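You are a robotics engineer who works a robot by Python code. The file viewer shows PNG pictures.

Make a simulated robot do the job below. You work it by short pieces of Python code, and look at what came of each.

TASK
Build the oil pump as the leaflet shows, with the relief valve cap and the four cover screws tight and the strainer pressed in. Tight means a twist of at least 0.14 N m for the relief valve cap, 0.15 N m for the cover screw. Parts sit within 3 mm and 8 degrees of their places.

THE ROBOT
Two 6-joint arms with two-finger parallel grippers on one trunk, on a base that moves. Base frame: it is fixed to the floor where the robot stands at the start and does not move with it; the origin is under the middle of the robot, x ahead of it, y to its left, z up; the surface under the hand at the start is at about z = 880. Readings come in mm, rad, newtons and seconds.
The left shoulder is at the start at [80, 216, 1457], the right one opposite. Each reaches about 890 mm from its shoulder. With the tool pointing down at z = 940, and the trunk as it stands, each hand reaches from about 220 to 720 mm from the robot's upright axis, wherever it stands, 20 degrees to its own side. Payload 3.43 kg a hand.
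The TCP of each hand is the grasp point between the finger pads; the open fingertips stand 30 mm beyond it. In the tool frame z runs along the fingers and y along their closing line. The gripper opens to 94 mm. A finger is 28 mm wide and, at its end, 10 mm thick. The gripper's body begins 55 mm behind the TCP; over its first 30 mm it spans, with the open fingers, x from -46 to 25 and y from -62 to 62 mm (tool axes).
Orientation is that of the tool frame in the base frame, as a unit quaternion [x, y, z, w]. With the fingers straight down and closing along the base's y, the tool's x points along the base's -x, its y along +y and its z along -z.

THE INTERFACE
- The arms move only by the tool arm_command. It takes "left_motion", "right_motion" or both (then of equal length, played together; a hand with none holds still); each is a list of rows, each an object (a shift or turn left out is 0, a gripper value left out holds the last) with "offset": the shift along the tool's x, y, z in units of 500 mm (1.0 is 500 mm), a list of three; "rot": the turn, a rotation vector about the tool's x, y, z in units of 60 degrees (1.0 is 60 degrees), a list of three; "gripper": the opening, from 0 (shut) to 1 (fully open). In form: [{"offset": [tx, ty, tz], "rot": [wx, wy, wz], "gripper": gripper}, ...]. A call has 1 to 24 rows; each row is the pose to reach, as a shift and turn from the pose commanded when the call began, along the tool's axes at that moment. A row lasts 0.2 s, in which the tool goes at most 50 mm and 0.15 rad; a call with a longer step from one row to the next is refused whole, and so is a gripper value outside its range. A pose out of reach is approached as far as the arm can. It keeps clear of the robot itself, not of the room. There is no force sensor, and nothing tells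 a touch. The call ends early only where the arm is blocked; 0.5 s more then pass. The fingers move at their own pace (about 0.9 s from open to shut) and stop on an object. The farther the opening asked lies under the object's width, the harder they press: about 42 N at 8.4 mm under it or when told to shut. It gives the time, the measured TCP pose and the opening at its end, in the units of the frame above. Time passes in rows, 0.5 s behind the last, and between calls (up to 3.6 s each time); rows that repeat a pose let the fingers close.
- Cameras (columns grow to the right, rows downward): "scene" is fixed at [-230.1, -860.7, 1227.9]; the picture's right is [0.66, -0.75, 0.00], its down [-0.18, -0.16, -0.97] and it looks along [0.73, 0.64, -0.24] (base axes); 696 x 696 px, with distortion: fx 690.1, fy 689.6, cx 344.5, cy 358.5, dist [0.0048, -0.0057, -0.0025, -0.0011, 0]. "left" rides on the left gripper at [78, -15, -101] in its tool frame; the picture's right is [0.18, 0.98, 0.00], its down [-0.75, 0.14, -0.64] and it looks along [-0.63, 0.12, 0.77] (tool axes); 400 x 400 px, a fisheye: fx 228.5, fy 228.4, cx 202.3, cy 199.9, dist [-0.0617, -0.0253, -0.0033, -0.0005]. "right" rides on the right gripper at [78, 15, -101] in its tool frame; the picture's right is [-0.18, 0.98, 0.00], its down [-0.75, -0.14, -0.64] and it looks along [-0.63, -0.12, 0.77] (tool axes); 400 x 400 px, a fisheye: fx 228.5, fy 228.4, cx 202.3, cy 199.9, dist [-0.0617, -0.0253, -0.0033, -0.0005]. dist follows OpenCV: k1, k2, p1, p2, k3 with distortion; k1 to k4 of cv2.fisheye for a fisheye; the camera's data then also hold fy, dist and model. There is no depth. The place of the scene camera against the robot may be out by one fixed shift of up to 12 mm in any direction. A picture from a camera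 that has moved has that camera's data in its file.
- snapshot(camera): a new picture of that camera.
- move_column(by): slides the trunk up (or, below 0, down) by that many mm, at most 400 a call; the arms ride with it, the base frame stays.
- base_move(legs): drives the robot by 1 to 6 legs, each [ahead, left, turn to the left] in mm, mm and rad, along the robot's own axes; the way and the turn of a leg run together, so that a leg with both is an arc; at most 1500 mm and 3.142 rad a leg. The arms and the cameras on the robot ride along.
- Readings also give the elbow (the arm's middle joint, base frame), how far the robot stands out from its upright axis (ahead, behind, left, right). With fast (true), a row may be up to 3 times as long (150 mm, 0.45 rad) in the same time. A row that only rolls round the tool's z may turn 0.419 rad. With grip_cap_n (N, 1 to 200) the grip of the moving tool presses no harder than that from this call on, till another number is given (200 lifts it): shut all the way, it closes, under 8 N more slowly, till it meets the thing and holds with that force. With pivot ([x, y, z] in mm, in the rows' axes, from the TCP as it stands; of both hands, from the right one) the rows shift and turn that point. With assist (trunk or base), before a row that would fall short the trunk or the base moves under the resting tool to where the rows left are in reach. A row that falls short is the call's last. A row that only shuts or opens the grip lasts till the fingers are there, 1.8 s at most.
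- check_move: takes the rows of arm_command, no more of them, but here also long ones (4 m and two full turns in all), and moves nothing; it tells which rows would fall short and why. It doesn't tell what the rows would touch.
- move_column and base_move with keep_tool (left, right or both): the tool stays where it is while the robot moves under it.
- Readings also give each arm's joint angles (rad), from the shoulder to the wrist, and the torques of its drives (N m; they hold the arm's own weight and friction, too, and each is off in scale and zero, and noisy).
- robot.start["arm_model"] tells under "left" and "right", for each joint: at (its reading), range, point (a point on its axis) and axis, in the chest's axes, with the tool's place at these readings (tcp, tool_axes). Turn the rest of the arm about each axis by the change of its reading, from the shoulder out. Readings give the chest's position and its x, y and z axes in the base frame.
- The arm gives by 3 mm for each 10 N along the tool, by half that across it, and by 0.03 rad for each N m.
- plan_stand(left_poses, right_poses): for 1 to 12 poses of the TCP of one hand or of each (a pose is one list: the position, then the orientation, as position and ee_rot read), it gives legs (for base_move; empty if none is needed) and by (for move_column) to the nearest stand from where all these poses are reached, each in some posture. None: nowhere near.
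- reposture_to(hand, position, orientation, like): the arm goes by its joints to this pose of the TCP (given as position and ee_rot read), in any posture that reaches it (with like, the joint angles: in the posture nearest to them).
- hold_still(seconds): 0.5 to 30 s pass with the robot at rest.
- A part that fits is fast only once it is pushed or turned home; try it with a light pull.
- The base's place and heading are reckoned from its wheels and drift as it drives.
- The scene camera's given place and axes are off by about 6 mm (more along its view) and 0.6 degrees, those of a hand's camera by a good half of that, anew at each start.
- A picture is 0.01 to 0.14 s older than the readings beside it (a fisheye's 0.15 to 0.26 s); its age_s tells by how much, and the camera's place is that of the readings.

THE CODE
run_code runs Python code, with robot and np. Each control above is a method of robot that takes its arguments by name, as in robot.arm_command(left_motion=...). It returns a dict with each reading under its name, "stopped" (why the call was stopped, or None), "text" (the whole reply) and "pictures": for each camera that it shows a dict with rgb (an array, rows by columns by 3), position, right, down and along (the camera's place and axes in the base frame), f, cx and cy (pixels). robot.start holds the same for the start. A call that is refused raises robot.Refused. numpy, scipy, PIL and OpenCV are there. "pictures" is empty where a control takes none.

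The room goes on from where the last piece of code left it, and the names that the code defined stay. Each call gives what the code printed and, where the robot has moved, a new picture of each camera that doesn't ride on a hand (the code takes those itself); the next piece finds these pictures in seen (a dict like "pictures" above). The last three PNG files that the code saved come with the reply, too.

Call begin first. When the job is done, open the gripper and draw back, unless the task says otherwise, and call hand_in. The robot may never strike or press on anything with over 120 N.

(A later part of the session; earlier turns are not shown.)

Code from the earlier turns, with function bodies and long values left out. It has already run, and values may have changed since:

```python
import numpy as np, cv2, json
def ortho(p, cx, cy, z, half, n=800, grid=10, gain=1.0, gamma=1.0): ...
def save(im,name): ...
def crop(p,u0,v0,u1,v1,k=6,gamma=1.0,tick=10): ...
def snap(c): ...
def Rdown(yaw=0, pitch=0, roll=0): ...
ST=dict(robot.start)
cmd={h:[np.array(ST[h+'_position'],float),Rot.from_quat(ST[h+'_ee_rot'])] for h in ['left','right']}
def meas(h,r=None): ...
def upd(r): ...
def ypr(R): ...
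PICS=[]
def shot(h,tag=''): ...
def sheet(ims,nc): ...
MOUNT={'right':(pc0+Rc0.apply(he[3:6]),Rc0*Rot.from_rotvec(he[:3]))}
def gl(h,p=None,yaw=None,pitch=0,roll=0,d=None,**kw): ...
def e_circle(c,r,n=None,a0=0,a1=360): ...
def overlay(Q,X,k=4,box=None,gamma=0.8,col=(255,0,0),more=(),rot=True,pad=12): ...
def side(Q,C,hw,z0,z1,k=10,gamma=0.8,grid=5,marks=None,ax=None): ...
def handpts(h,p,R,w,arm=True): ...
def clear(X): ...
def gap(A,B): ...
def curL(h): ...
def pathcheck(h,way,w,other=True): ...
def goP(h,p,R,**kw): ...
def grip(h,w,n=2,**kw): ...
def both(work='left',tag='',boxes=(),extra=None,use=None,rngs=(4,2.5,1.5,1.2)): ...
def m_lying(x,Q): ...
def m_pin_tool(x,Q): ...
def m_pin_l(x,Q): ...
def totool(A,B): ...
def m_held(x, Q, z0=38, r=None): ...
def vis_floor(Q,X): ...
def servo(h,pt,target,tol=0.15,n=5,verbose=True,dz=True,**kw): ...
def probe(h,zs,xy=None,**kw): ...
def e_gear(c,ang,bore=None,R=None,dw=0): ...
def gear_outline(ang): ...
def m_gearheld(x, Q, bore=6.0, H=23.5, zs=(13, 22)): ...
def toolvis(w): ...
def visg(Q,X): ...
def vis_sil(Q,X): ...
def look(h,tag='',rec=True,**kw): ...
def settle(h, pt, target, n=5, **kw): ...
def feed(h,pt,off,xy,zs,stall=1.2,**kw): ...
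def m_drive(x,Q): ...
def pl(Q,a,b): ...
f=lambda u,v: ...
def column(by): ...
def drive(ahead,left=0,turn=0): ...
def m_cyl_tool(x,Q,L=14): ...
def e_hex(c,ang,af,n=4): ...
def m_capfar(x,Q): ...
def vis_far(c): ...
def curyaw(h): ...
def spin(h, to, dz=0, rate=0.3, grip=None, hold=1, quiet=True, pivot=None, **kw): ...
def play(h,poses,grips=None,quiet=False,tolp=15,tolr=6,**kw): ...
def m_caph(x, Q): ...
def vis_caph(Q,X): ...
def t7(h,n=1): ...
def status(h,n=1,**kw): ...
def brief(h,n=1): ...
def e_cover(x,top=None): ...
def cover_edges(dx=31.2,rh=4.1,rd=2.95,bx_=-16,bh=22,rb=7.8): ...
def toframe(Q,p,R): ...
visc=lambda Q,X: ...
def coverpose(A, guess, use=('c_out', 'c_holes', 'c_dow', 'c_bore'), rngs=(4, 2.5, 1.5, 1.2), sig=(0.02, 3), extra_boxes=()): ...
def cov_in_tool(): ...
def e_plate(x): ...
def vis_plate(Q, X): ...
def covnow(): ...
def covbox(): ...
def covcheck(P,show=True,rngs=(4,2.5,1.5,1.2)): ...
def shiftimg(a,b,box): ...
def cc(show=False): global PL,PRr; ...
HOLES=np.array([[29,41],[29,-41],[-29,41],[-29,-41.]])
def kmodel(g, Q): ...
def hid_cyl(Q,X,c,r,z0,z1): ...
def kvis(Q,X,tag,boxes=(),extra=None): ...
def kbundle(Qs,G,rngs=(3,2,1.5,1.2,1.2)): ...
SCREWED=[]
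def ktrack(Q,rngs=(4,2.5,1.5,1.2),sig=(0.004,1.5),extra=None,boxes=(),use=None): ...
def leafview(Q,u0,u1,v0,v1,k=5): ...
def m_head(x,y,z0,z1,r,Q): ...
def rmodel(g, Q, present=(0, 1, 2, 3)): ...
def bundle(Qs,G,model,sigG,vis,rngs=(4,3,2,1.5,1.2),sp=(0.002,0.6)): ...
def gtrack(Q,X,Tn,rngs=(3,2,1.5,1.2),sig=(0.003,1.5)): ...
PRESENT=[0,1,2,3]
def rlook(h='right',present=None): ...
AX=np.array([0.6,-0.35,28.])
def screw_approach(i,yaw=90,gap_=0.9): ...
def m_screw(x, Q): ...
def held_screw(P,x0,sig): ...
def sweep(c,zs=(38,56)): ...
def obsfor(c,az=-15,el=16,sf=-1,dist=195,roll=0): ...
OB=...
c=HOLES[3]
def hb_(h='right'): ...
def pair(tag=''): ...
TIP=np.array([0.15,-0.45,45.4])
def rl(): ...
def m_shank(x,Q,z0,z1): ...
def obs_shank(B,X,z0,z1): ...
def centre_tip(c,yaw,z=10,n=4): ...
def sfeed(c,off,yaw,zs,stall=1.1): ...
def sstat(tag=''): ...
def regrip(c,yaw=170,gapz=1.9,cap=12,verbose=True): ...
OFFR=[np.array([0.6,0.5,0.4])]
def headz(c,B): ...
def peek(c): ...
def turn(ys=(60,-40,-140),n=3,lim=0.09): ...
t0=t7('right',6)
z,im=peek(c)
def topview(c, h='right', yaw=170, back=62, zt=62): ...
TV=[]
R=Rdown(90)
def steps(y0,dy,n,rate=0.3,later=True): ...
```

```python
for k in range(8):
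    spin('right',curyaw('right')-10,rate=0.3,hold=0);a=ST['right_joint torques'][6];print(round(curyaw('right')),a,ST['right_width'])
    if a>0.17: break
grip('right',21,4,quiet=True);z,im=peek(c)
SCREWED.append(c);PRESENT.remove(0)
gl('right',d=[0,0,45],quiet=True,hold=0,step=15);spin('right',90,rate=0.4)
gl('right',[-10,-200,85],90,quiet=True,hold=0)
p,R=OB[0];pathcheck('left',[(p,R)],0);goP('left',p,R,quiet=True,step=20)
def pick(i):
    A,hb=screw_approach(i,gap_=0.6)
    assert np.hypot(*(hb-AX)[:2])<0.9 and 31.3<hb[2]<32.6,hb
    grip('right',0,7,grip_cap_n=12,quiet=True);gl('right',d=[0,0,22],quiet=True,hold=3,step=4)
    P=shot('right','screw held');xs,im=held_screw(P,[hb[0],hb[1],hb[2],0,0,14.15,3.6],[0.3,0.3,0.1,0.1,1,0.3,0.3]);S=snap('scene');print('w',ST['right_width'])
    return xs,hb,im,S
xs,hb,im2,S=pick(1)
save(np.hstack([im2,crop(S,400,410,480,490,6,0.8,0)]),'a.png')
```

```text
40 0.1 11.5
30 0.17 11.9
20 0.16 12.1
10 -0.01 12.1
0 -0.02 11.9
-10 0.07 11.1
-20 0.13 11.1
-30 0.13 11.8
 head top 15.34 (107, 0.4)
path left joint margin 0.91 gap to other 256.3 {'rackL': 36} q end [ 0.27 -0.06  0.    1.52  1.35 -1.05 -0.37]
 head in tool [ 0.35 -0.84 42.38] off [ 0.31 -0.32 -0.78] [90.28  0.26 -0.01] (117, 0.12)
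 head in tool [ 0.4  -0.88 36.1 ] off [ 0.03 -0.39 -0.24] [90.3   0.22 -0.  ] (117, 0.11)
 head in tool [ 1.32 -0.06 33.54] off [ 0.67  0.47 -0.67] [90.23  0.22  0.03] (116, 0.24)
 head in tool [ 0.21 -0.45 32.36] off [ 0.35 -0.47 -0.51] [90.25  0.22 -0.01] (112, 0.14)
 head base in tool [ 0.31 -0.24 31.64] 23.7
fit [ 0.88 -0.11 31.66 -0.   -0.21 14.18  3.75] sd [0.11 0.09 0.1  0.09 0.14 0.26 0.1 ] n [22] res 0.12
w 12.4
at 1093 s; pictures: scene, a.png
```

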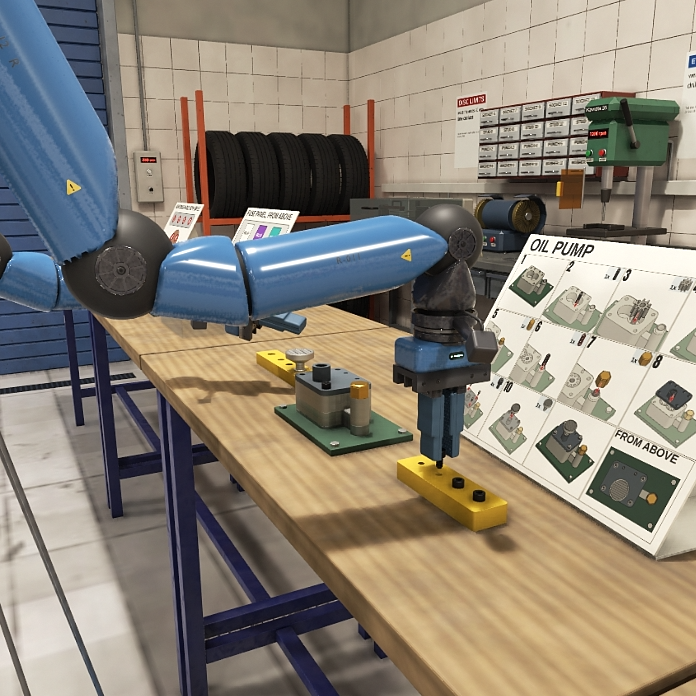

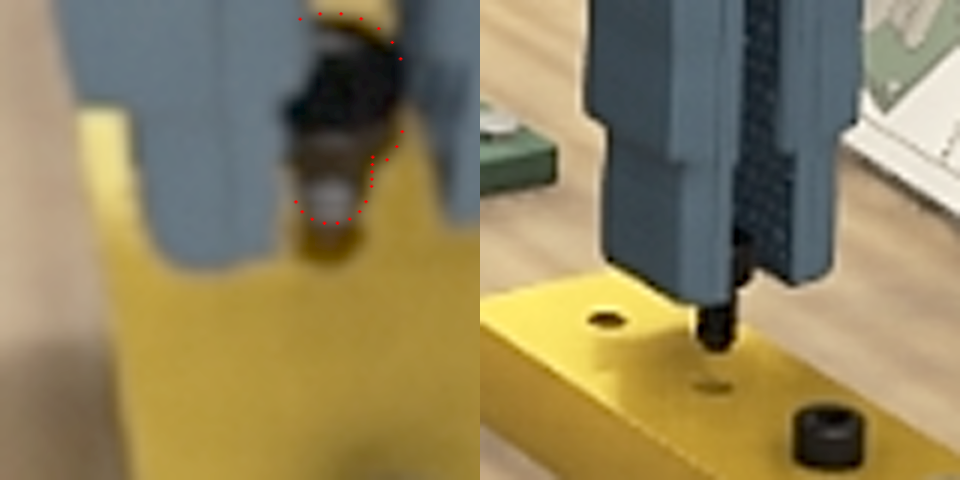

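```python
def carry(c):
    gl('right',[-10,-200,88],90,step=12,quiet=True,hold=0)
    gl('right',[c[0],c[1],88],90,step=12,quiet=True,hold=1);print('w',ST['right_width'])
    spin('right',170,rate=0.15);R0=Rdown(170)
    gl('right',np.r_[c-R0.apply(TIP)[:2]-[0.8,0.6],60],170,step=8,hold=3)
TIP=np.array([xs[0]+xs[3],xs[1]+xs[4],hb[2]+13.25]);c=HOLES[0]
carry(c);off,A,B=centre_tip(c,170,10.5,5)
save(np.hstack([overlay(A,np.vstack([e_circle([*c,7.55],4.25,16)[0]]),10,box=(180,115,240,178),gamma=0.5),side(B,c,22,0,45,14,0.6)]),'a.png');print(off)
```

```text
w 12.4
right t=1103.4 cmdL=[27.28 40.24 60.  ] ypr=[170.  -0.   0.] err=[ 1.41  0.76 -1.01] rerr=[0.11 0.01 0.05] w=12.4 q=[-0.47  0.55  1.16  0.   -1.71 -2.5 ] 
 tip [28.64 41.96 14.88] [170.37   0.11   0.04] (117, 0.24) observer: shank is 0.19 to the right of that, r 3.09 (85, 0.31)
 tip [29.71 40.67 11.36] [170.37   0.04   0.12] (105, 0.28) observer: shank is 0.15 to the right of that, r 3.07 (83, 0.29)
 tip [28.34 40.78 10.96] [170.33   0.12   0.03] (107, 0.27) observer: shank is 0.21 to the right of that, r 3.11 (81, 0.27)
 tip [28.46 40.49 10.52] [170.38   0.06   0.03] (108, 0.25) observer: shank is -0.06 to the right of that, r 3.09 (81, 0.29)
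 tip [28.45 40.51 10.54] [170.38   0.08   0.05] (109, 0.21) observer: shank is -0.00 to the right of that, r 3.08 (82, 0.31)
[  1.24   1.26 -44.74]
at 1107 s; pictures: scene, a.png
```

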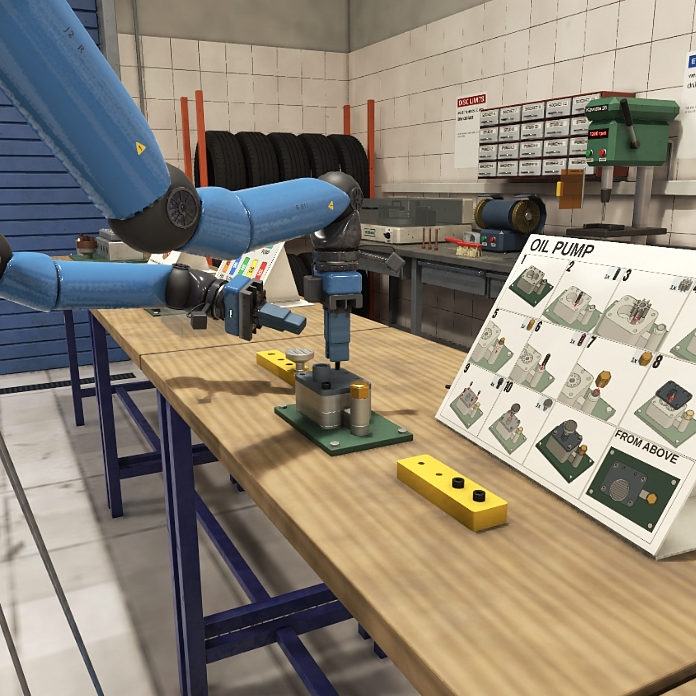

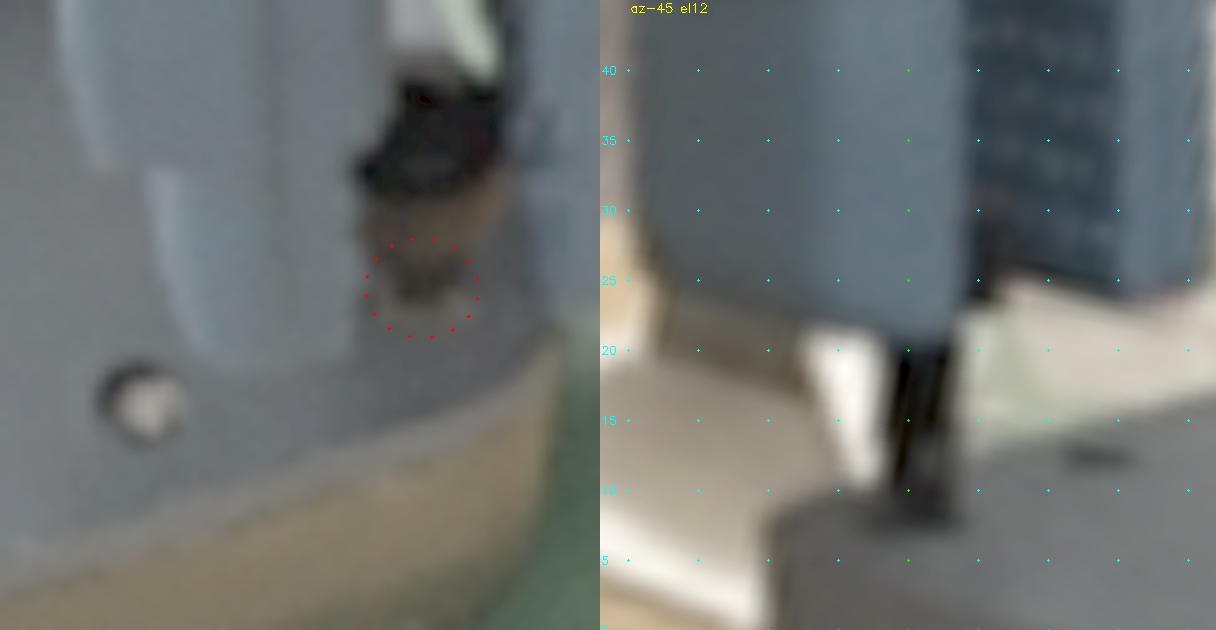

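```python
def insert(c,off,yaw=170):
    E=[off]*4
    def step(z):
        gl('right',np.r_[c,z]-np.mean(E,0),yaw,quiet=True,hold=2,step=2);A=rl();X=A['tp']+A['tR'].apply(TIP)
        print(' aim %.1f'%z,'tip',X,A['fit'],ST['right_width'],np.array(ST['right_joint torques'])[[1,3]]);return X
    for z in (8.8,7,5,3,1.4):
        X=step(z)
        if X[2]-z>1.3: print('STALL');return False,X
        E.append(X-curL('right')[0])
    for k in range(4):
        if np.hypot(*(X[:2]-c))<0.5: break
        X=step(1.0+0.4*(k%2));E.append(X-curL('right')[0])
    for z in (-0.3,-1.6,-2.8):
        X=step(z)
    return X[2]<-0.3,X
ok,X=insert(c,off);print(ok)
if ok:
    for y in (120,60,0,-60,-130):
        spin('right',y,rate=0.2,hold=2);A=sstat()
    gl('right',d=[0,0,3.0],quiet=True,hold=3,step=2);A=sstat('pull');gl('right',d=[0,0,-2.0],quiet=True,hold=2,step=2)
```

```text
aim 8.8 tip [28.85 40.51  8.67] (106, 0.25) 12.4 [19.47  7.38]
 aim 7.0 tip [28.96 40.54  6.6 ] (105, 0.25) 12.4 [19.03  7.18]
 aim 5.0 tip [29.14 40.63  5.27] (102, 0.23) 12.4 [19.02  7.  ]
 aim 3.0 tip [29.12 40.92  3.14] (95, 0.16) 12.4 [19.37  7.12]
 aim 1.4 tip [29.44 41.18  1.92] (90, 0.17) 12.4 [19.37  7.11]
 aim -0.3 tip [29.26 41.4   0.16] (88, 0.16) 12.4 [18.96  6.77]
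 aim -1.6 tip [29.22 41.38  0.09] (88, 0.22) 12.4 [17.02  6.15]
 aim -2.8 tip [29.27 41.46  0.09] (87, 0.23) 12.4 [14.86  5.24]
False
at 1113 s; pictures: scene
```

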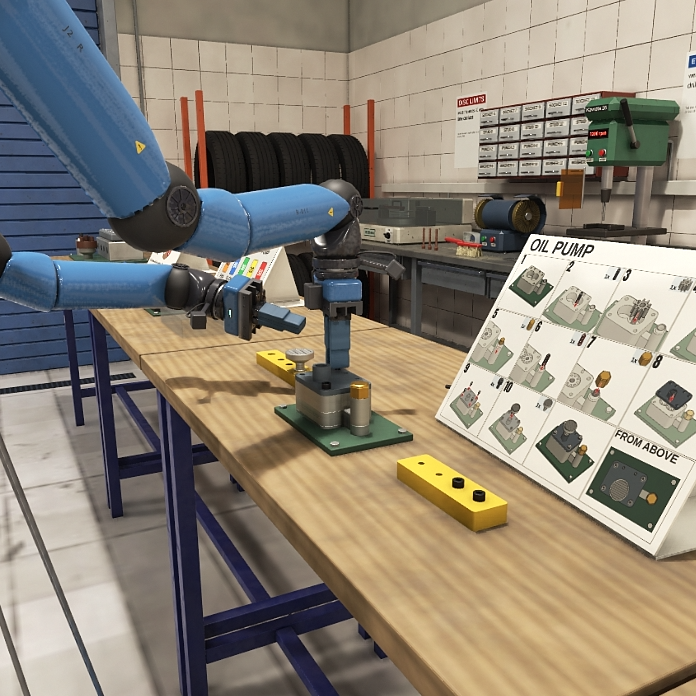

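```python
def tipnow():
    A=rl();return A['tp']+A['tR'].apply(TIP),A
gl('right',d=[0,0,4.2],quiet=True,hold=2,step=2);X,A=tipnow();print(X)
for k in range(6):
    e=X[:2]-c-[-0.1,-0.1]
    if np.hypot(*e)<0.25: break
    gl('right',d=[-0.6*e[0],-0.6*e[1],0.3*(-1)**k],quiet=True,hold=2,step=2);X,A=tipnow();print(X)
for dz in (-1.5,-1.3,-1.3):
    gl('right',d=[0,0,dz],quiet=True,hold=2,step=2);X,A=tipnow();print(' cmd',curL('right')[0],X,A['fit'],np.array(ST['right_joint torques'])[[1,3]])
```

```text
[29.17 41.46  0.14]
[29.5  41.12  1.97]
[29.1  41.07  1.9 ]
[29.2  41.02  1.78]
[29.09 41.18  1.7 ]
[29.13 41.19  1.64]
[29.2  41.1   1.65]
 cmd [26.64 38.98 44.62] [29.01 41.18  0.62] (83, 0.13) [16.16  6.25]
 cmd [26.64 38.98 43.32] [28.94 41.14  0.11] (87, 0.19) [15.77  5.72]
 cmd [26.64 38.98 42.02] [29.04 41.14  0.26] (86, 0.18) [14.71  5.32]
at 1121 s; pictures: scene
```

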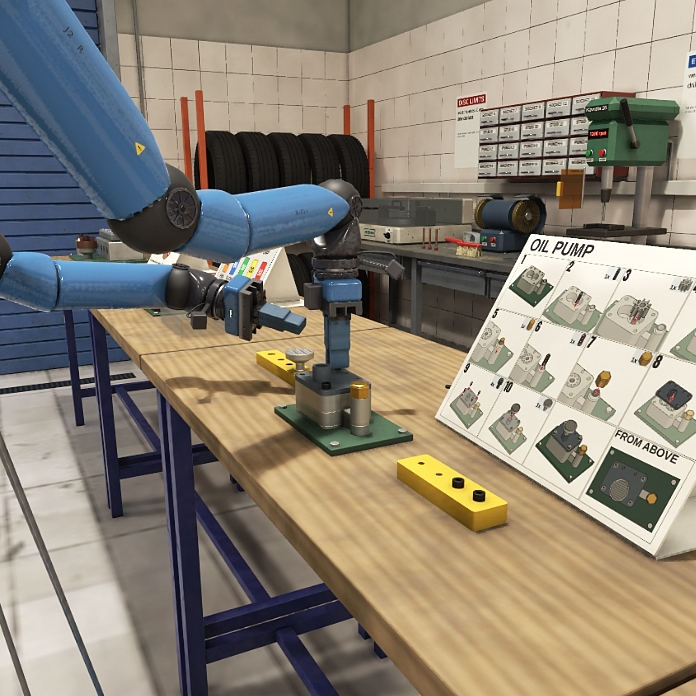

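```python
gl('right',[27.8,39.8,42.5],170,quiet=True,hold=2,step=2);X,A=tipnow();print(X)
ims=[crop(PICS[-40],180,115,240,178,6,0.5,0)[::-1,::-1] if PICS[-40]['h']=='right' else crop(PICS[-41],180,115,240,178,6,0.5,0)[::-1,::-1],crop(A,180,115,240,178,6,0.5,0)[::-1,::-1]]
for y in (120,60,0,-60,-130):
    spin('right',y,rate=0.2,hold=2);A=sstat();ims.append(crop(A,180,115,240,178,6,0.5,0)[::-1,::-1])
save(sheet(ims,4),'a.png')
```

```text
[29.   41.14  0.18]
 yaw 120 cmdz 42.5 tip [29.41 40.97  0.29] tcpz 45.18 [121.19   0.1    0.  ] (136, 0.26) 12.4 [16.05  4.96 -0.16 -0.05]
 yaw 60 cmdz 42.5 tip [28.8  40.67 -0.28] tcpz 44.60 [61.17  0.04 -0.1 ] (186, 0.26) 12.4 [15.14  5.22 -0.36 -0.06]
 yaw -0 cmdz 42.5 tip [28.5  41.09 -0.72] tcpz 44.16 [ 0.98  0.01 -0.07] (153, 0.28) 12.4 [15.48  5.75 -0.49 -0.04]
 yaw -60 cmdz 42.5 tip [28.48 41.56 -0.76] tcpz 44.13 [-58.99  -0.15   0.04] (103, 0.21) 12.4 [15.99  4.78 -0.51 -0.04]
 yaw -130 cmdz 42.5 tip [29.51 41.55 -1.26] tcpz 43.63 [-129.     0.1   -0.1] (34, 0.22) 12.4 [15.85  5.54 -0.4  -0.03]
at 1130 s; pictures: scene, a.png
```

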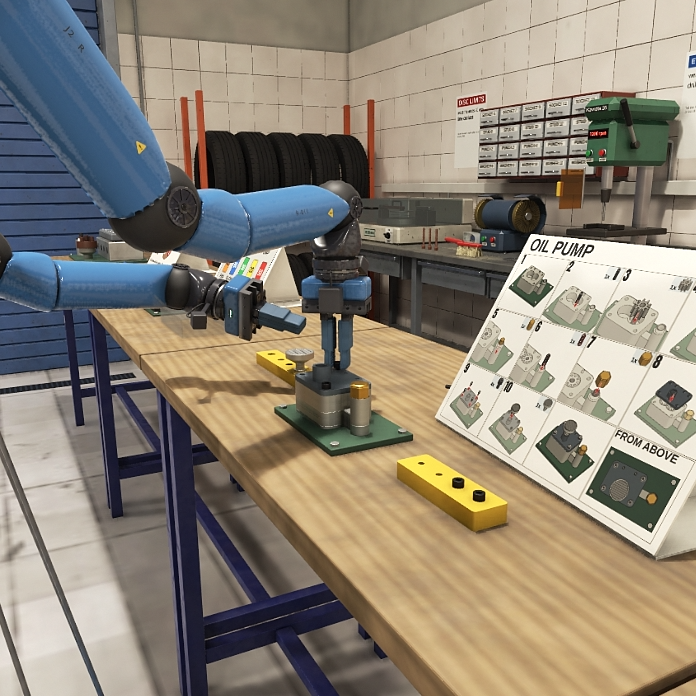

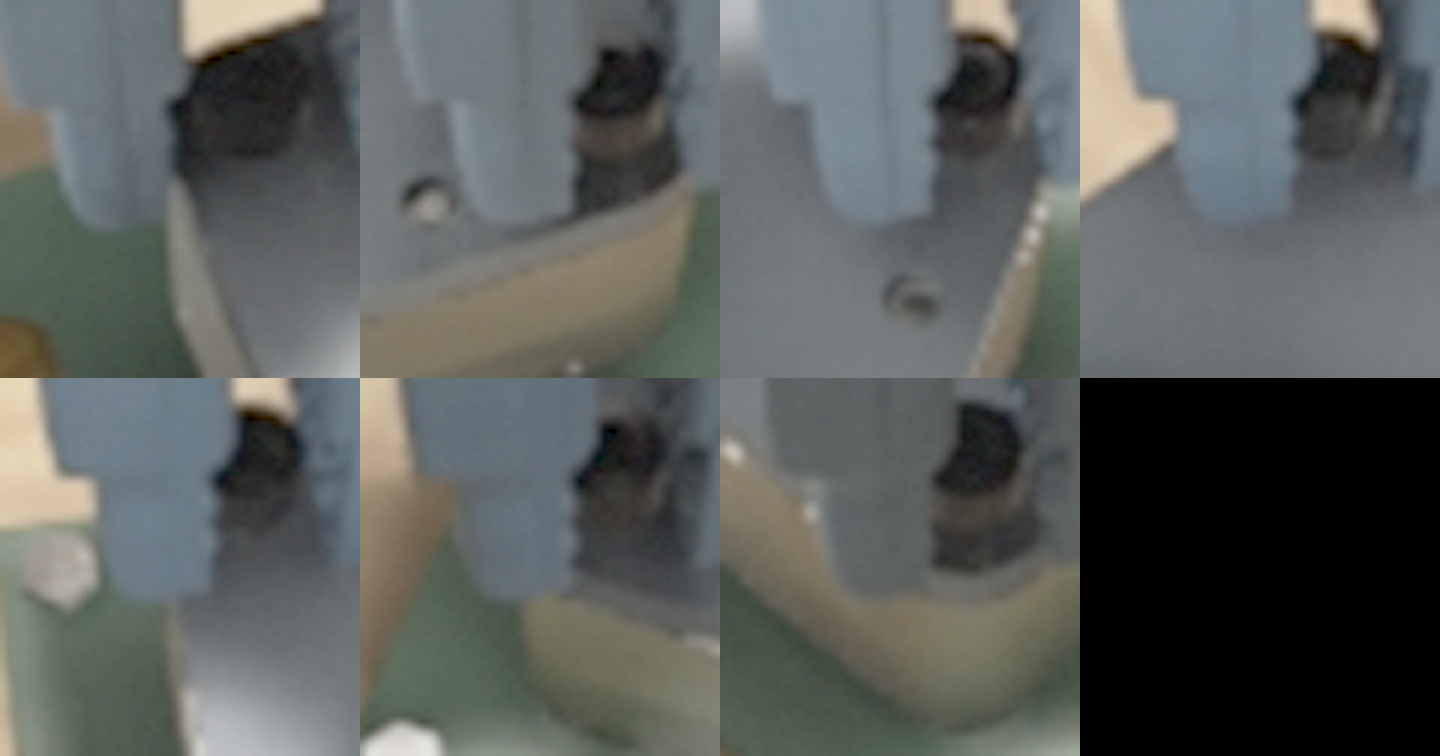

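```python
zb=A['tp'][2];gl('right',d=[0,0,2.8],quiet=True,hold=3,step=2);A=sstat('pull');assert A['tp'][2]-zb<0.6
gl('right',d=[0,0,-2.0],quiet=True,hold=2,step=2)
def rundown(c,ylo=-130):
    ims=[]
    for k in range(5):
        grip('right',21,4,quiet=True);z,im=peek(c);ims.append(im)
        if z<16.3: break
        A,B=regrip(c,gapz=2.1,cap=14);turn(ys=(20,ylo),n=1,lim=0.2)
    return ims
OFFR=[np.array([0.9,0.9,0.4])]
ims=rundown(c);save(np.hstack(ims[-4:]),'a.png')
```

```text
pull yaw -130 cmdz 45.3 tip [29.52 41.41 -1.23] tcpz 43.66 [-129.52    0.06   -0.09] (35, 0.17) 12.4 [18.63  6.96 -0.72 -0.09]
 head top 19.89 (38, 0.35)
 open: hole in tool [ 0.87 -0.77 33.29] off [ 0.55  0.51 -0.03] (92, 0.13)
  yaw 20 t7 -0.070 tcpz 40.57 lag 0.95 (167, 0.26) 12.4
  yaw -130 t7 -0.020 tcpz 40.42 lag 0.89 (31, 0.17) 12.4
 head top 18.79 (38, 0.38)
 open: hole in tool [ 0.47 -0.11 33.34] off [0.33 0.64 0.31] (92, 0.15)
  yaw 20 t7 -0.080 tcpz 40.14 lag 1.21 (164, 0.26) 12.1
  yaw -130 t7 -0.030 tcpz 40.10 lag 0.74 (31, 0.17) 12.0
 head top 17.71 (39, 0.33)
 open: hole in tool [ 0.31 -0.86 33.43] off [0.58 0.79 0.13] (89, 0.15)
  yaw 20 t7 -0.050 tcpz 40.64 lag 1.50 (166, 0.26) 11.9
  yaw -130 t7 -0.020 tcpz 40.36 lag 0.30 (32, 0.13) 11.6
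 head top 16.57 (36, 0.39)
 open: hole in tool [ 1.4  -0.76 32.38] off [0.41 0.61 0.13] (91, 0.16)
  yaw 20 t7 -0.050 tcpz 39.66 lag 1.00 (165, 0.26) 12.0
  yaw -130 t7 0.040 tcpz 40.04 lag 1.38 (31, 0.12) 12.5
 head top 15.76 (37, 0.42)
at 1208 s; pictures: scene, a.png
```

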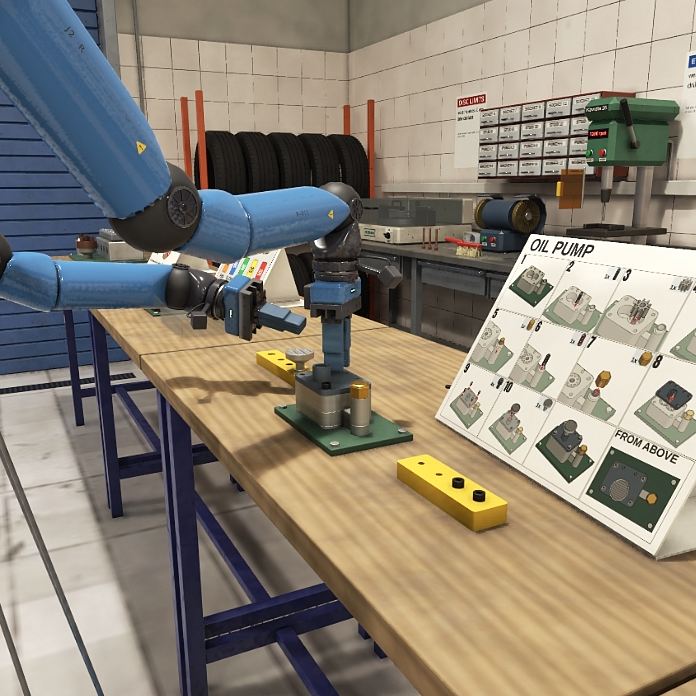

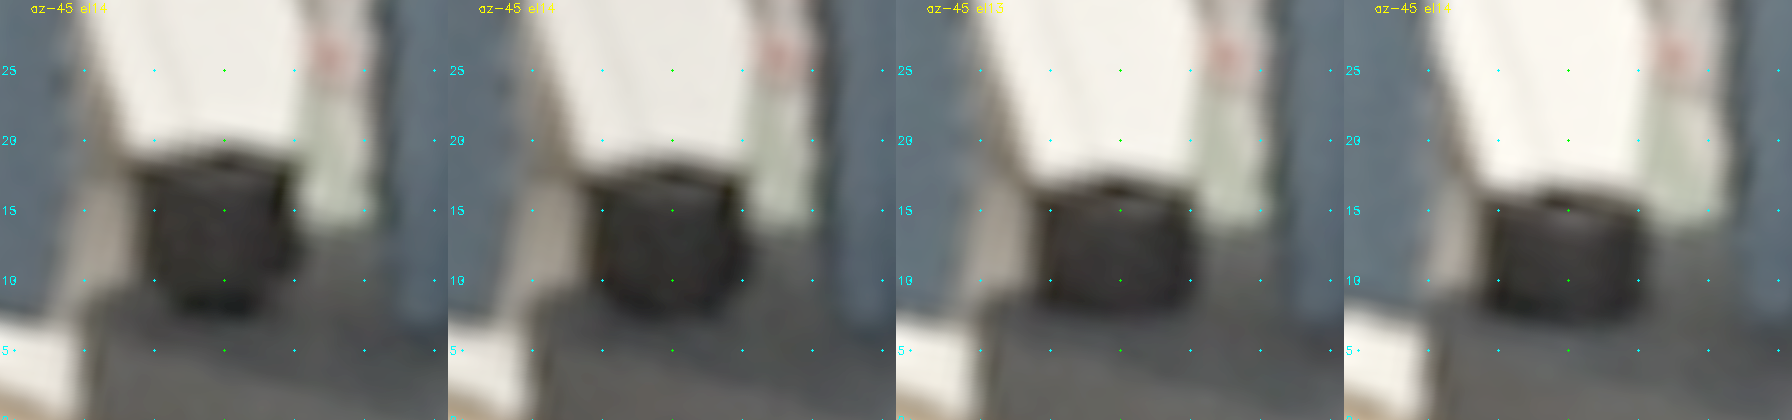

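```python
def tighten(c,n=16):
    A,B=regrip(c,gapz=1.2,cap=200);print('w',ST['right_width'])
    v=steps(170,-10,n,later=False)
    print(' top three over baseline',np.sort(v[:,0])[-3:]+0.04)
    grip('right',21,4,quiet=True);return peek(c)
z,im=tighten(c)
```

```text
open: hole in tool [ 0.42 -0.23 32.87] off [0.32 0.67 0.33] (85, 0.22)
w 12.0
 first [0.05 0.12 0.01 0.07 0.13 0.1  0.12 0.13 0.15 0.15 0.1  0.02 0.1  0.11 0.14 0.15] mean 0.103 
 later [nan nan nan nan nan nan nan nan nan nan nan nan nan nan nan nan] mean nan 
 w [11.9 11.9 11.8 11.4 11.3 11.4 11.5 11.8 11.8 11.8 11.8 12.2 11.3 11.3 11.7 11.8] lag 0.34
 top three over baseline [0.19 0.19 0.19]
 head top 15.71 (38, 0.36)
at 1225 s; pictures: scene
```

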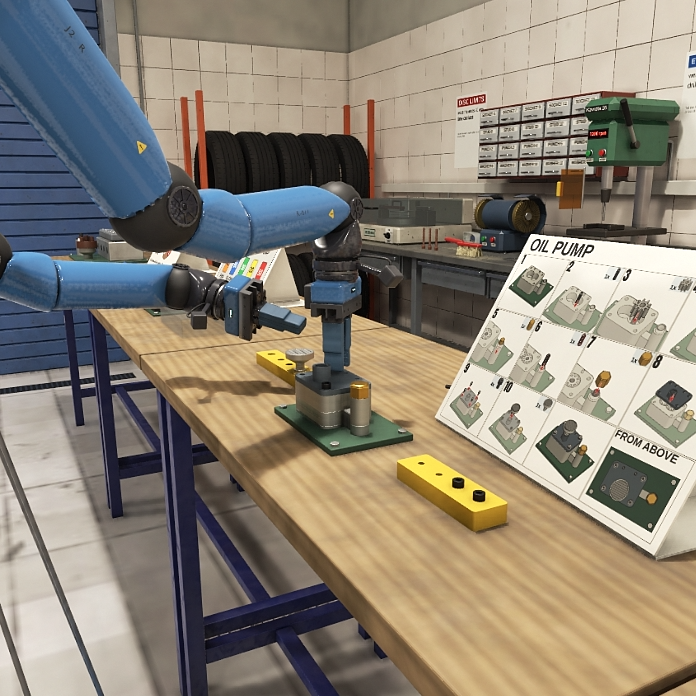

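```python
A,B=regrip(c,gapz=1.2,cap=8);grip('right',0,4,quiet=True);A=rl();z0=A['tp'][2];zc=curL('right')[0][2];T0=np.array(ST['right_joint torques']);print('w',ST['right_width'],z0,zc)
for k in range(1,10):
    gl('right',d=[0,0,1.2],quiet=True,hold=1,step=2);A=rl();dT=np.array(ST['right_joint torques'])-T0
    print(' cmd +%.1f'%(curL('right')[0][2]-zc),'moved %.2f'%(A['tp'][2]-z0),'-> %.1f N'%((curL('right')[0][2]-zc-(A['tp'][2]-z0))/0.3),'dT',dT[[1,3]],ST['right_width'])
    if A['tp'][2]-z0>2: break
grip('right',21,4,quiet=True)
```

```text
open: hole in tool [ 0.66 -0.86 32.1 ] off [0.36 0.87 0.27] (89, 0.24)
w 12.5 39.7258391406626 39.566370245183016
 cmd +1.2 moved 0.01 -> 4.0 N dT [1.24 2.  ] 12.5
 cmd +2.4 moved -0.00 -> 8.0 N dT [1.92 2.32] 12.5
 cmd +3.6 moved -0.06 -> 12.2 N dT [4.02 2.74] 12.6
 cmd +4.8 moved 0.04 -> 15.9 N dT [4.91 3.22] 12.8
 cmd +6.0 moved 1.60 -> 14.7 N dT [3.52 2.83] 12.5
 cmd +7.2 moved 7.59 -> -1.3 N dT [0.69 0.89] 0.0
at 1237 s; pictures: scene
```

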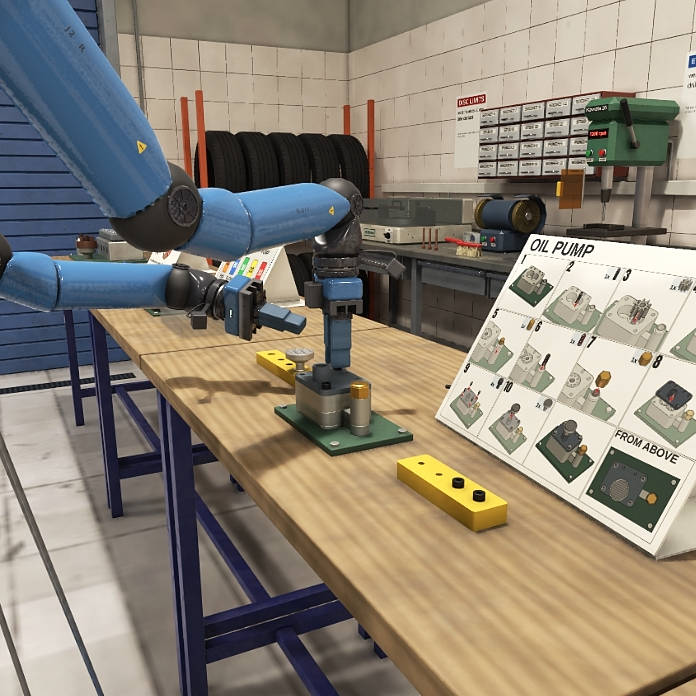

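```python
SCREWED.append(c);PRESENT.remove(1)
gl('right',d=[0,0,40],quiet=True,hold=0,step=15);spin('right',90,rate=0.4)
gl('right',[-10,-200,88],90,quiet=True,hold=0)
p,R=OB[2];pathcheck('left',[(p,R)],0);goP('left',p,R,quiet=True,step=20)
xs,hb,im2,S=pick(2)
TIP=np.array([xs[0]+xs[3],xs[1]+xs[4],hb[2]+13.25]);c=HOLES[2]
carry(c);off,A,B=centre_tip(c,170,10.5,5)
save(np.hstack([overlay(A,np.vstack([e_circle([*c,7.55],4.25,16)[0]]),10,box=(180,115,240,178),gamma=0.5),side(B,c,22,0,45,14,0.6)]),'a.png');print(off);save(im2,'b.png')
```

```text
path left joint margin 0.9 gap to other 309.4 {} q end [ 0.33 -0.21  0.    1.67  1.35 -1.1  -0.39]
 head in tool [ 0.61 -1.05 41.7 ] off [ 0.14 -0.04 -1.45] [90.09  0.2   0.14] (67, 0.24)
 head in tool [ 0.71 -0.68 35.88] off [ 0.16  0.05 -0.8 ] [90.05  0.24  0.1 ] (66, 0.12)
 head in tool [ 0.67 -0.4  34.2 ] off [ 0.32  0.06 -0.43] [90.02  0.19  0.07] (65, 0.21)
 head in tool [ 0.58 -0.21 32.87] off [ 0.49 -0.02 -0.24] [90.09  0.23  0.04] (65, 0.13)
 head base in tool [ 0.47 -0.11 31.77] 23.9
fit [ 0.89 -0.02 31.8  -0.03 -0.16 14.07  3.92] sd [0.12 0.09 0.1  0.1  0.15 0.28 0.1 ] n [27] res 0.28
w 12.7
w 12.7
right t=1266.3 cmdL=[-30.68  40.38  60.  ] ypr=[170.  -0.   0.] err=[ 0.84 -1.67 -1.41] rerr=[0.2  0.25 0.16] w=12.7 q=[-0.52  0.39  1.42  0.01 -1.81 -2.45] 
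 tip [-29.92  40.63  14.96] [170.36   0.19  -0.09] (140, 0.2) observer: shank is 0.76 to the right of that, r 3.31 (45, 0.33)
 tip [-28.67  41.63  11.23] [170.37   0.13  -0.13] (141, 0.26) observer: shank is 1.13 to the right of that, r 3.19 (37, 0.41)
 tip [-28.78  41.51  10.99] [170.34   0.1   -0.12] (142, 0.24) observer: shank is 0.46 to the right of that, r 3.21 (34, 0.43)
 tip [-28.96  40.67  10.82] [170.36   0.13  -0.12] (142, 0.22) observer: shank is 0.95 to the right of that, r 3.23 (39, 0.4)
 tip [-28.78  40.7   10.44] [170.39   0.24  -0.13] (140, 0.23) observer: shank is 0.52 to the right of that, r 3.34 (33, 0.43)
[  1.05   0.6  -44.67]
at 1270 s; pictures: scene, a.png, b.png
```

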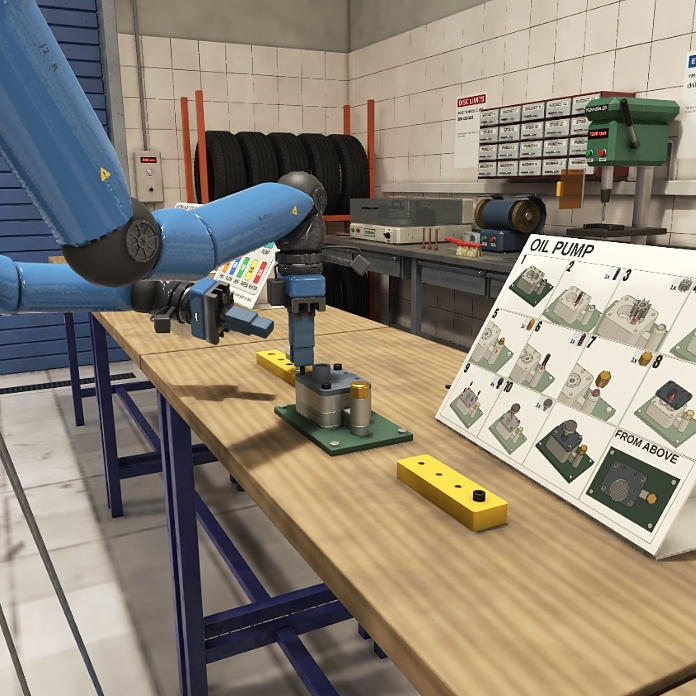

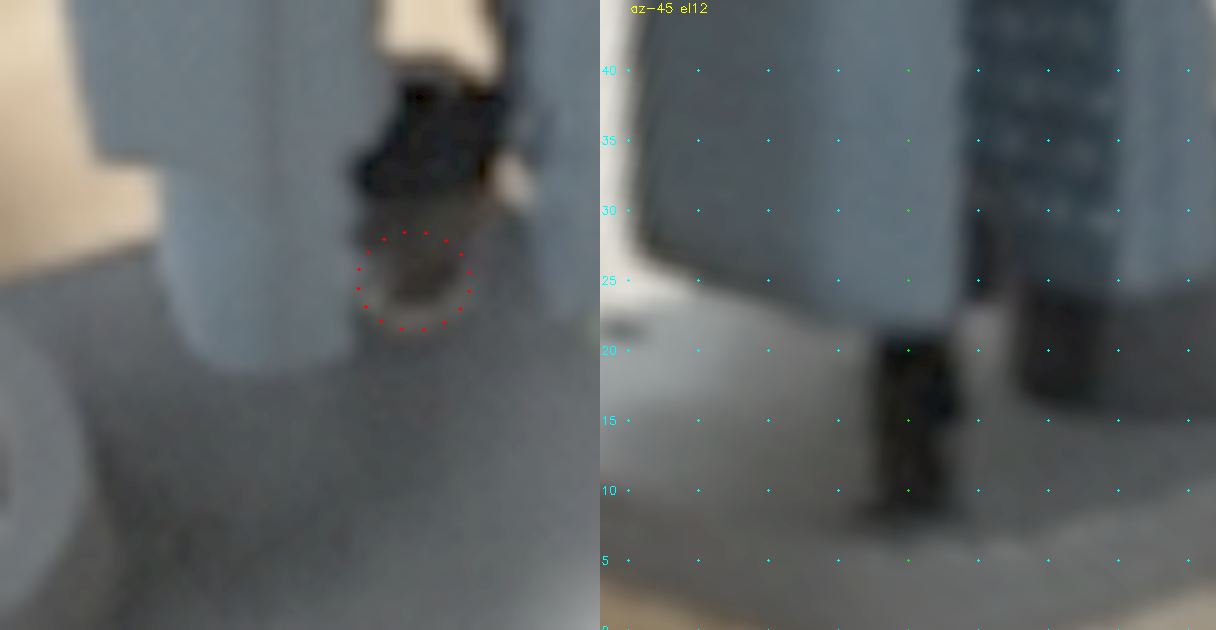

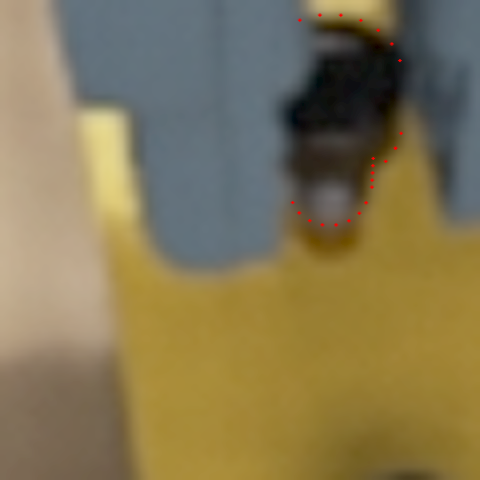

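```python
def start(c,off,ylo=-130):
    ok,X=insert(c,off)
    if X[2]>0.6: print('too high');return False
    z0=X[2]
    for y in (120,60,0,-60,ylo):
        spin('right',y,rate=0.2,hold=2);A=sstat()
    zb=A['tp'][2];adv=z0-(zb-TIP[2]);gl('right',d=[0,0,zb-curL('right')[0][2]+1.6],quiet=True,hold=3,step=2);A=sstat('pull')
    held=A['tp'][2]-zb<0.6;gl('right',d=[0,0,-2.0],quiet=True,hold=2,step=2);print('advance',adv,'held',held);return held and adv>0.4
ok=start(c,off)
```

```text
aim 8.8 tip [-28.5   40.81   9.22] (140, 0.2) 12.7 [16.09  7.14]
 aim 7.0 tip [-28.29  40.92   6.66] (138, 0.27) 12.7 [16.22  7.22]
 aim 5.0 tip [-29.04  41.39   5.39] (135, 0.25) 12.7 [16.9   6.91]
 aim 3.0 tip [-28.8   41.47   2.99] (136, 0.24) 12.7 [16.28  7.12]
 aim 1.4 tip [-28.79  40.92   1.25] (132, 0.26) 12.7 [15.78  6.79]
 aim -0.3 tip [-28.77  41.29   0.73] (134, 0.23) 12.7 [14.01  5.98]
 aim -1.6 tip [-28.76  41.31   0.66] (131, 0.25) 12.7 [13.1   5.48]
 aim -2.8 tip [-28.71  41.3    0.62] (132, 0.21) 12.7 [12.69  4.89]
too high
at 1276 s; pictures: scene
```

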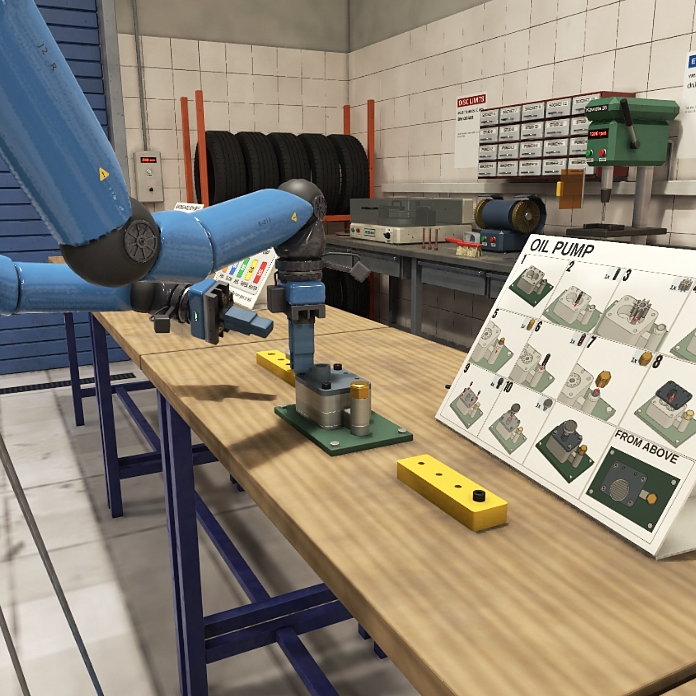

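```python
def firstturn(ylo=-130):
    X,A=tipnow();z0=X[2]
    for y in (120,60,0,-60,ylo):
        spin('right',y,rate=0.2,hold=2);A=sstat()
    zb=A['tp'][2];adv=z0-(zb-TIP[2]);gl('right',d=[0,0,zb-curL('right')[0][2]+1.6],quiet=True,hold=3,step=2);A=sstat('pull')
    held=A['tp'][2]-zb<0.6;gl('right',d=[0,0,-2.0],quiet=True,hold=2,step=2);print('advance',adv,'held',held);return held and adv>0.4
gl('right',d=[0,0,0.9],quiet=True,hold=2,step=2);ok=firstturn()
```

```text
yaw 120 cmdz 42.7 tip [-28.62  40.91   0.81] tcpz 45.83 [120.96  -0.01  -0.41] (152, 0.23) 12.7 [12.9   5.26 -0.24 -0.09]
 yaw 60 cmdz 42.7 tip [-29.47  40.85   0.51] tcpz 45.54 [61.16 -0.11 -0.03] (134, 0.19) 12.7 [12.48  4.75 -0.52 -0.04]
 yaw -0 cmdz 42.7 tip [-29.14  41.02  -0.41] tcpz 44.61 [ 0.49 -0.22 -0.12] (71, 0.31) 12.7 [13.66  5.21 -0.35 -0.1 ]
 yaw -60 cmdz 42.7 tip [-29.33  41.15  -0.81] tcpz 44.21 [-59.02  -0.06   0.27] (33, 0.13) 12.7 [14.02  6.02 -0.08 -0.02]
 yaw -130 cmdz 42.7 tip [-28.68  41.2   -1.25] tcpz 43.77 [-129.64    0.04   -0.3 ] (127, 0.26) 12.6 [12.93  5.58 -0.54  0.01]
pull yaw -130 cmdz 45.4 tip [-28.69  41.18  -1.29] tcpz 43.73 [-129.67    0.06   -0.26] (126, 0.26) 12.6 [17.25  7.4  -0.4  -0.07]
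advance 1.7459723901757584 held True
at 1287 s; pictures: scene
```

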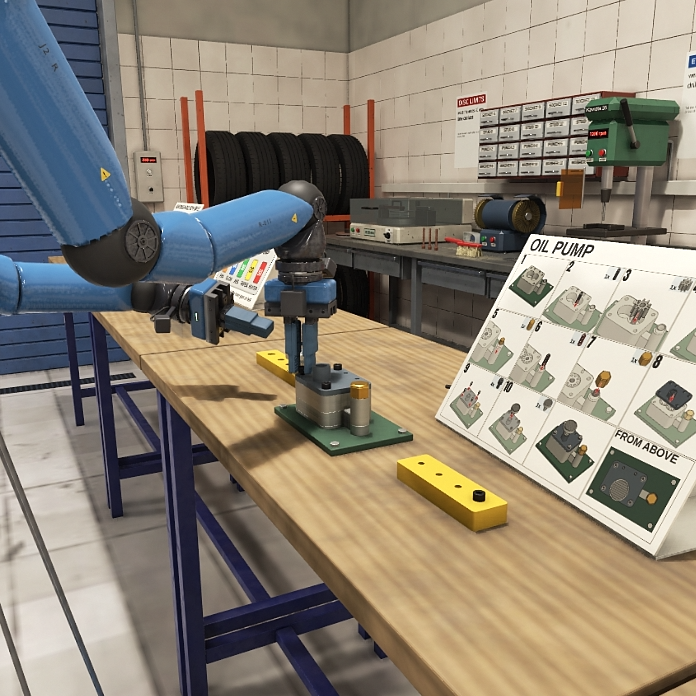

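```python
OFFR=[np.array([0.6,0.6,0.3])]
ims=[]
for k in range(4):
    grip('right',21,4,quiet=True);z,im=peek(c);ims.append(im)
    A,B=regrip(c,gapz=2.1,cap=14);turn(ys=(20,-130),n=1,lim=0.2)
grip('right',21,4,quiet=True);z,im=peek(c);ims.append(im)
z,im=tighten(c,18);ims.append(im)
save(sheet(ims,3),'a.png')
```

```text
head top 20.03 (22, 0.22)
 open: hole in tool [ 0.54 -0.53 33.37] off [0.37 0.28 0.27] (130, 0.19)
  yaw 20 t7 -0.050 tcpz 40.10 lag 0.84 (102, 0.24) 12.5
  yaw -130 t7 -0.110 tcpz 39.41 lag 0.76 (120, 0.27) 12.6
 head top 19.04 (22, 0.15)
 open: hole in tool [ 0.34 -0.55 33.39] off [0.41 0.38 0.33] (128, 0.26)
  yaw 20 t7 -0.040 tcpz 39.86 lag 1.06 (104, 0.25) 12.1
  yaw -130 t7 -0.010 tcpz 39.21 lag 0.45 (117, 0.26) 12.1
 head top 17.80 (22, 0.18)
 open: hole in tool [ 0.83 -0.45 33.68] off [0.23 0.32 0.29] (130, 0.24)
  yaw 20 t7 -0.080 tcpz 40.29 lag 0.85 (105, 0.23) 12.3
  yaw -130 t7 -0.090 tcpz 39.45 lag 1.26 (119, 0.27) 12.3
 head top 16.59 (23, 0.14)
 open: hole in tool [ 0.32 -0.65 33.41] off [0.42 0.51 0.23] (128, 0.26)
  yaw 20 t7 -0.050 tcpz 40.07 lag 0.55 (101, 0.23) 12.1
  yaw -130 t7 -0.110 tcpz 39.45 lag 1.06 (118, 0.24) 12.2
 head top 15.76 (24, 0.2)
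 open: hole in tool [ 0.58 -0.05 32.48] off [0.62 0.56 0.64] (133, 0.27)
w 11.7
 first [0.06 0.06 0.11 0.1  0.1  0.14 0.14 0.16 0.11 0.03 0.03 0.05 0.12 0.1  0.11 0.1  0.02 0.07] mean 0.089 
 later [nan nan nan nan nan nan nan nan nan nan nan nan nan nan nan nan nan nan] mean nan 
 w [11.7 11.7 11.6 11.7 11.7 11.5 11.7 11.8 12.  11.9 11.9 11.5 11.5 11.5 12.  12.  11.7 11.4] lag 0.39
 top three over baseline [0.18 0.18 0.2 ]
 head top 15.86 (22, 0.16)
at 1385 s; pictures: scene, a.png
```

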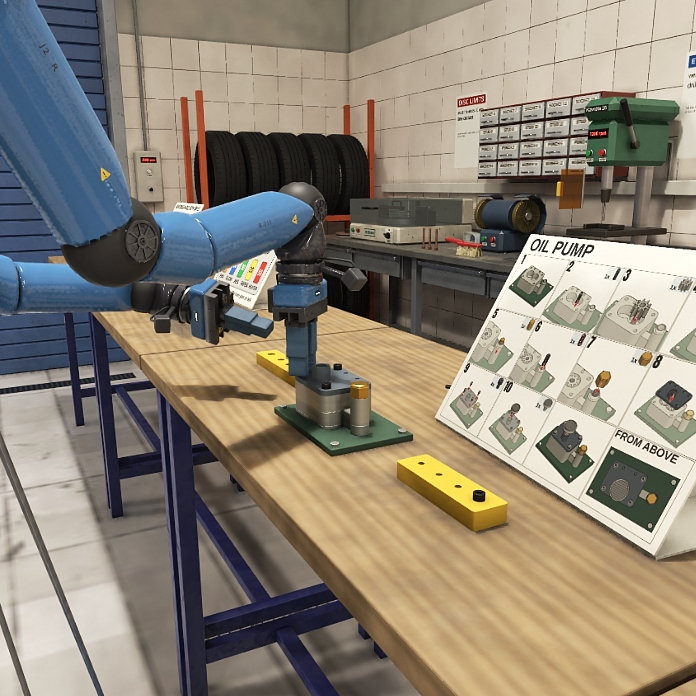

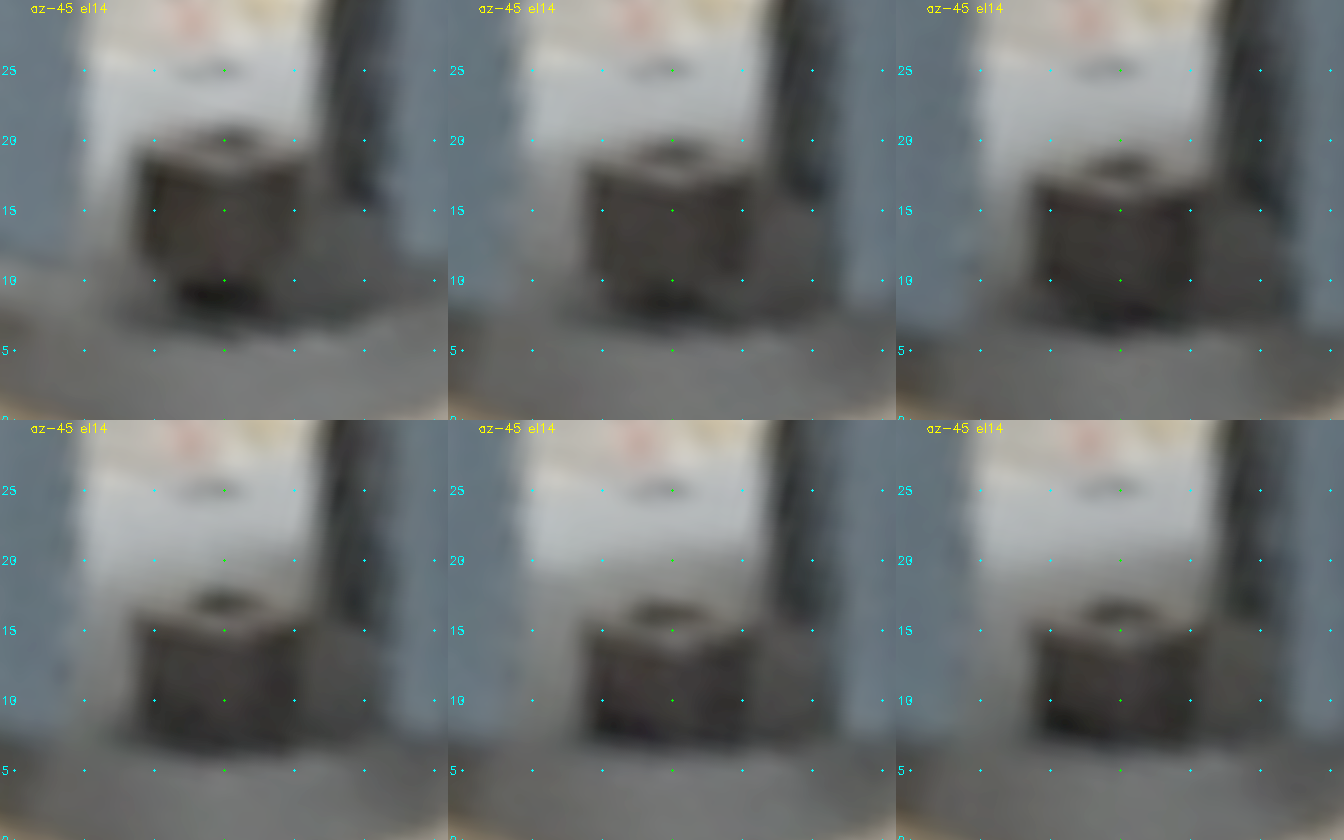

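```python
print(curL('right')[0],curyaw('right'),ST['right_width'],curL('left')[0],SCREWED,PRESENT,c)
assert np.allclose(c,HOLES[2]) and PRESENT==[2,3] and ST['right_width']>19
SCREWED.append(c);PRESENT.remove(2)
gl('right',d=[0,0,45],quiet=True,hold=0,step=15);spin('right',90,rate=0.4)
gl('right',[-10,-200,88],90,quiet=True,hold=0)
p,R=OB[1];pathcheck('left',[(p+[-10,20,15],R),(p,R)],0);goP('left',p+[-10,20,15],R,quiet=True,step=20,hold=0);goP('left',p,R,quiet=True,step=15)
xs,hb,im2,S=pick(3)
TIP=np.array([xs[0]+xs[3],xs[1]+xs[4],hb[2]+13.25]);c=HOLES[1]
carry(c);off,A,B=centre_tip(c,170,10.5,5)
save(np.hstack([overlay(A,np.vstack([e_circle([*c,7.55],4.25,16)[0]]),10,box=(180,115,240,178),gamma=0.5),side(B,c,22,0,45,14,0.6)]),'a.png');print(off);save(im2,'b.png')
```

```text
[-30.25  40.28  40.79] 135.0 21.4 [-56.07 176.78  61.99] [array([-29., -41.]), array([29., 41.])] [2, 3] [-29.  41.]
path left joint margin 0.78 gap to other 236.1 {'rackL': 28} q end [ 0.12  0.12  0.    1.35  1.33 -1.16 -0.43]
 head in tool [ 0.68 -0.58 42.28] off [ 0.64  0.09 -0.87] [90.11 -0.02  0.31] (30, 0.13)
 head in tool [ 0.36 -1.13 35.  ] off [-0.02 -0.21 -1.38] [90.07  0.04  0.27] (27, 0.28)
 head in tool [ 0.27 -1.18 33.31] off [-0.33 -0.37 -1.32] [90.01  0.03  0.28] (26, 0.11)
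 head in tool [-0.21 -0.73 33.18] off [-0.08 -0.94 -0.17] [90.    0.08  0.24] (26, 0.26)
 head base in tool [-0.1  -0.3  32.61] 24.4
Traceback (most recent call last):
  File "code139", line 7, in <module>
    xs,hb,im2,S=pick(3)
                ~~~~^^^
  File "code127", line 11, in pick
    assert np.hypot(*(hb-AX)[:2])<0.9 and 31.3<hb[2]<32.6,hb
           ^^^^^^^^^^^^^^^^^^^^^^^^^^^^^^^^^^^^^^^^^^^^^^
AssertionError: [-0.1  -0.3  32.61]
at 1399 s; pictures: scene
```

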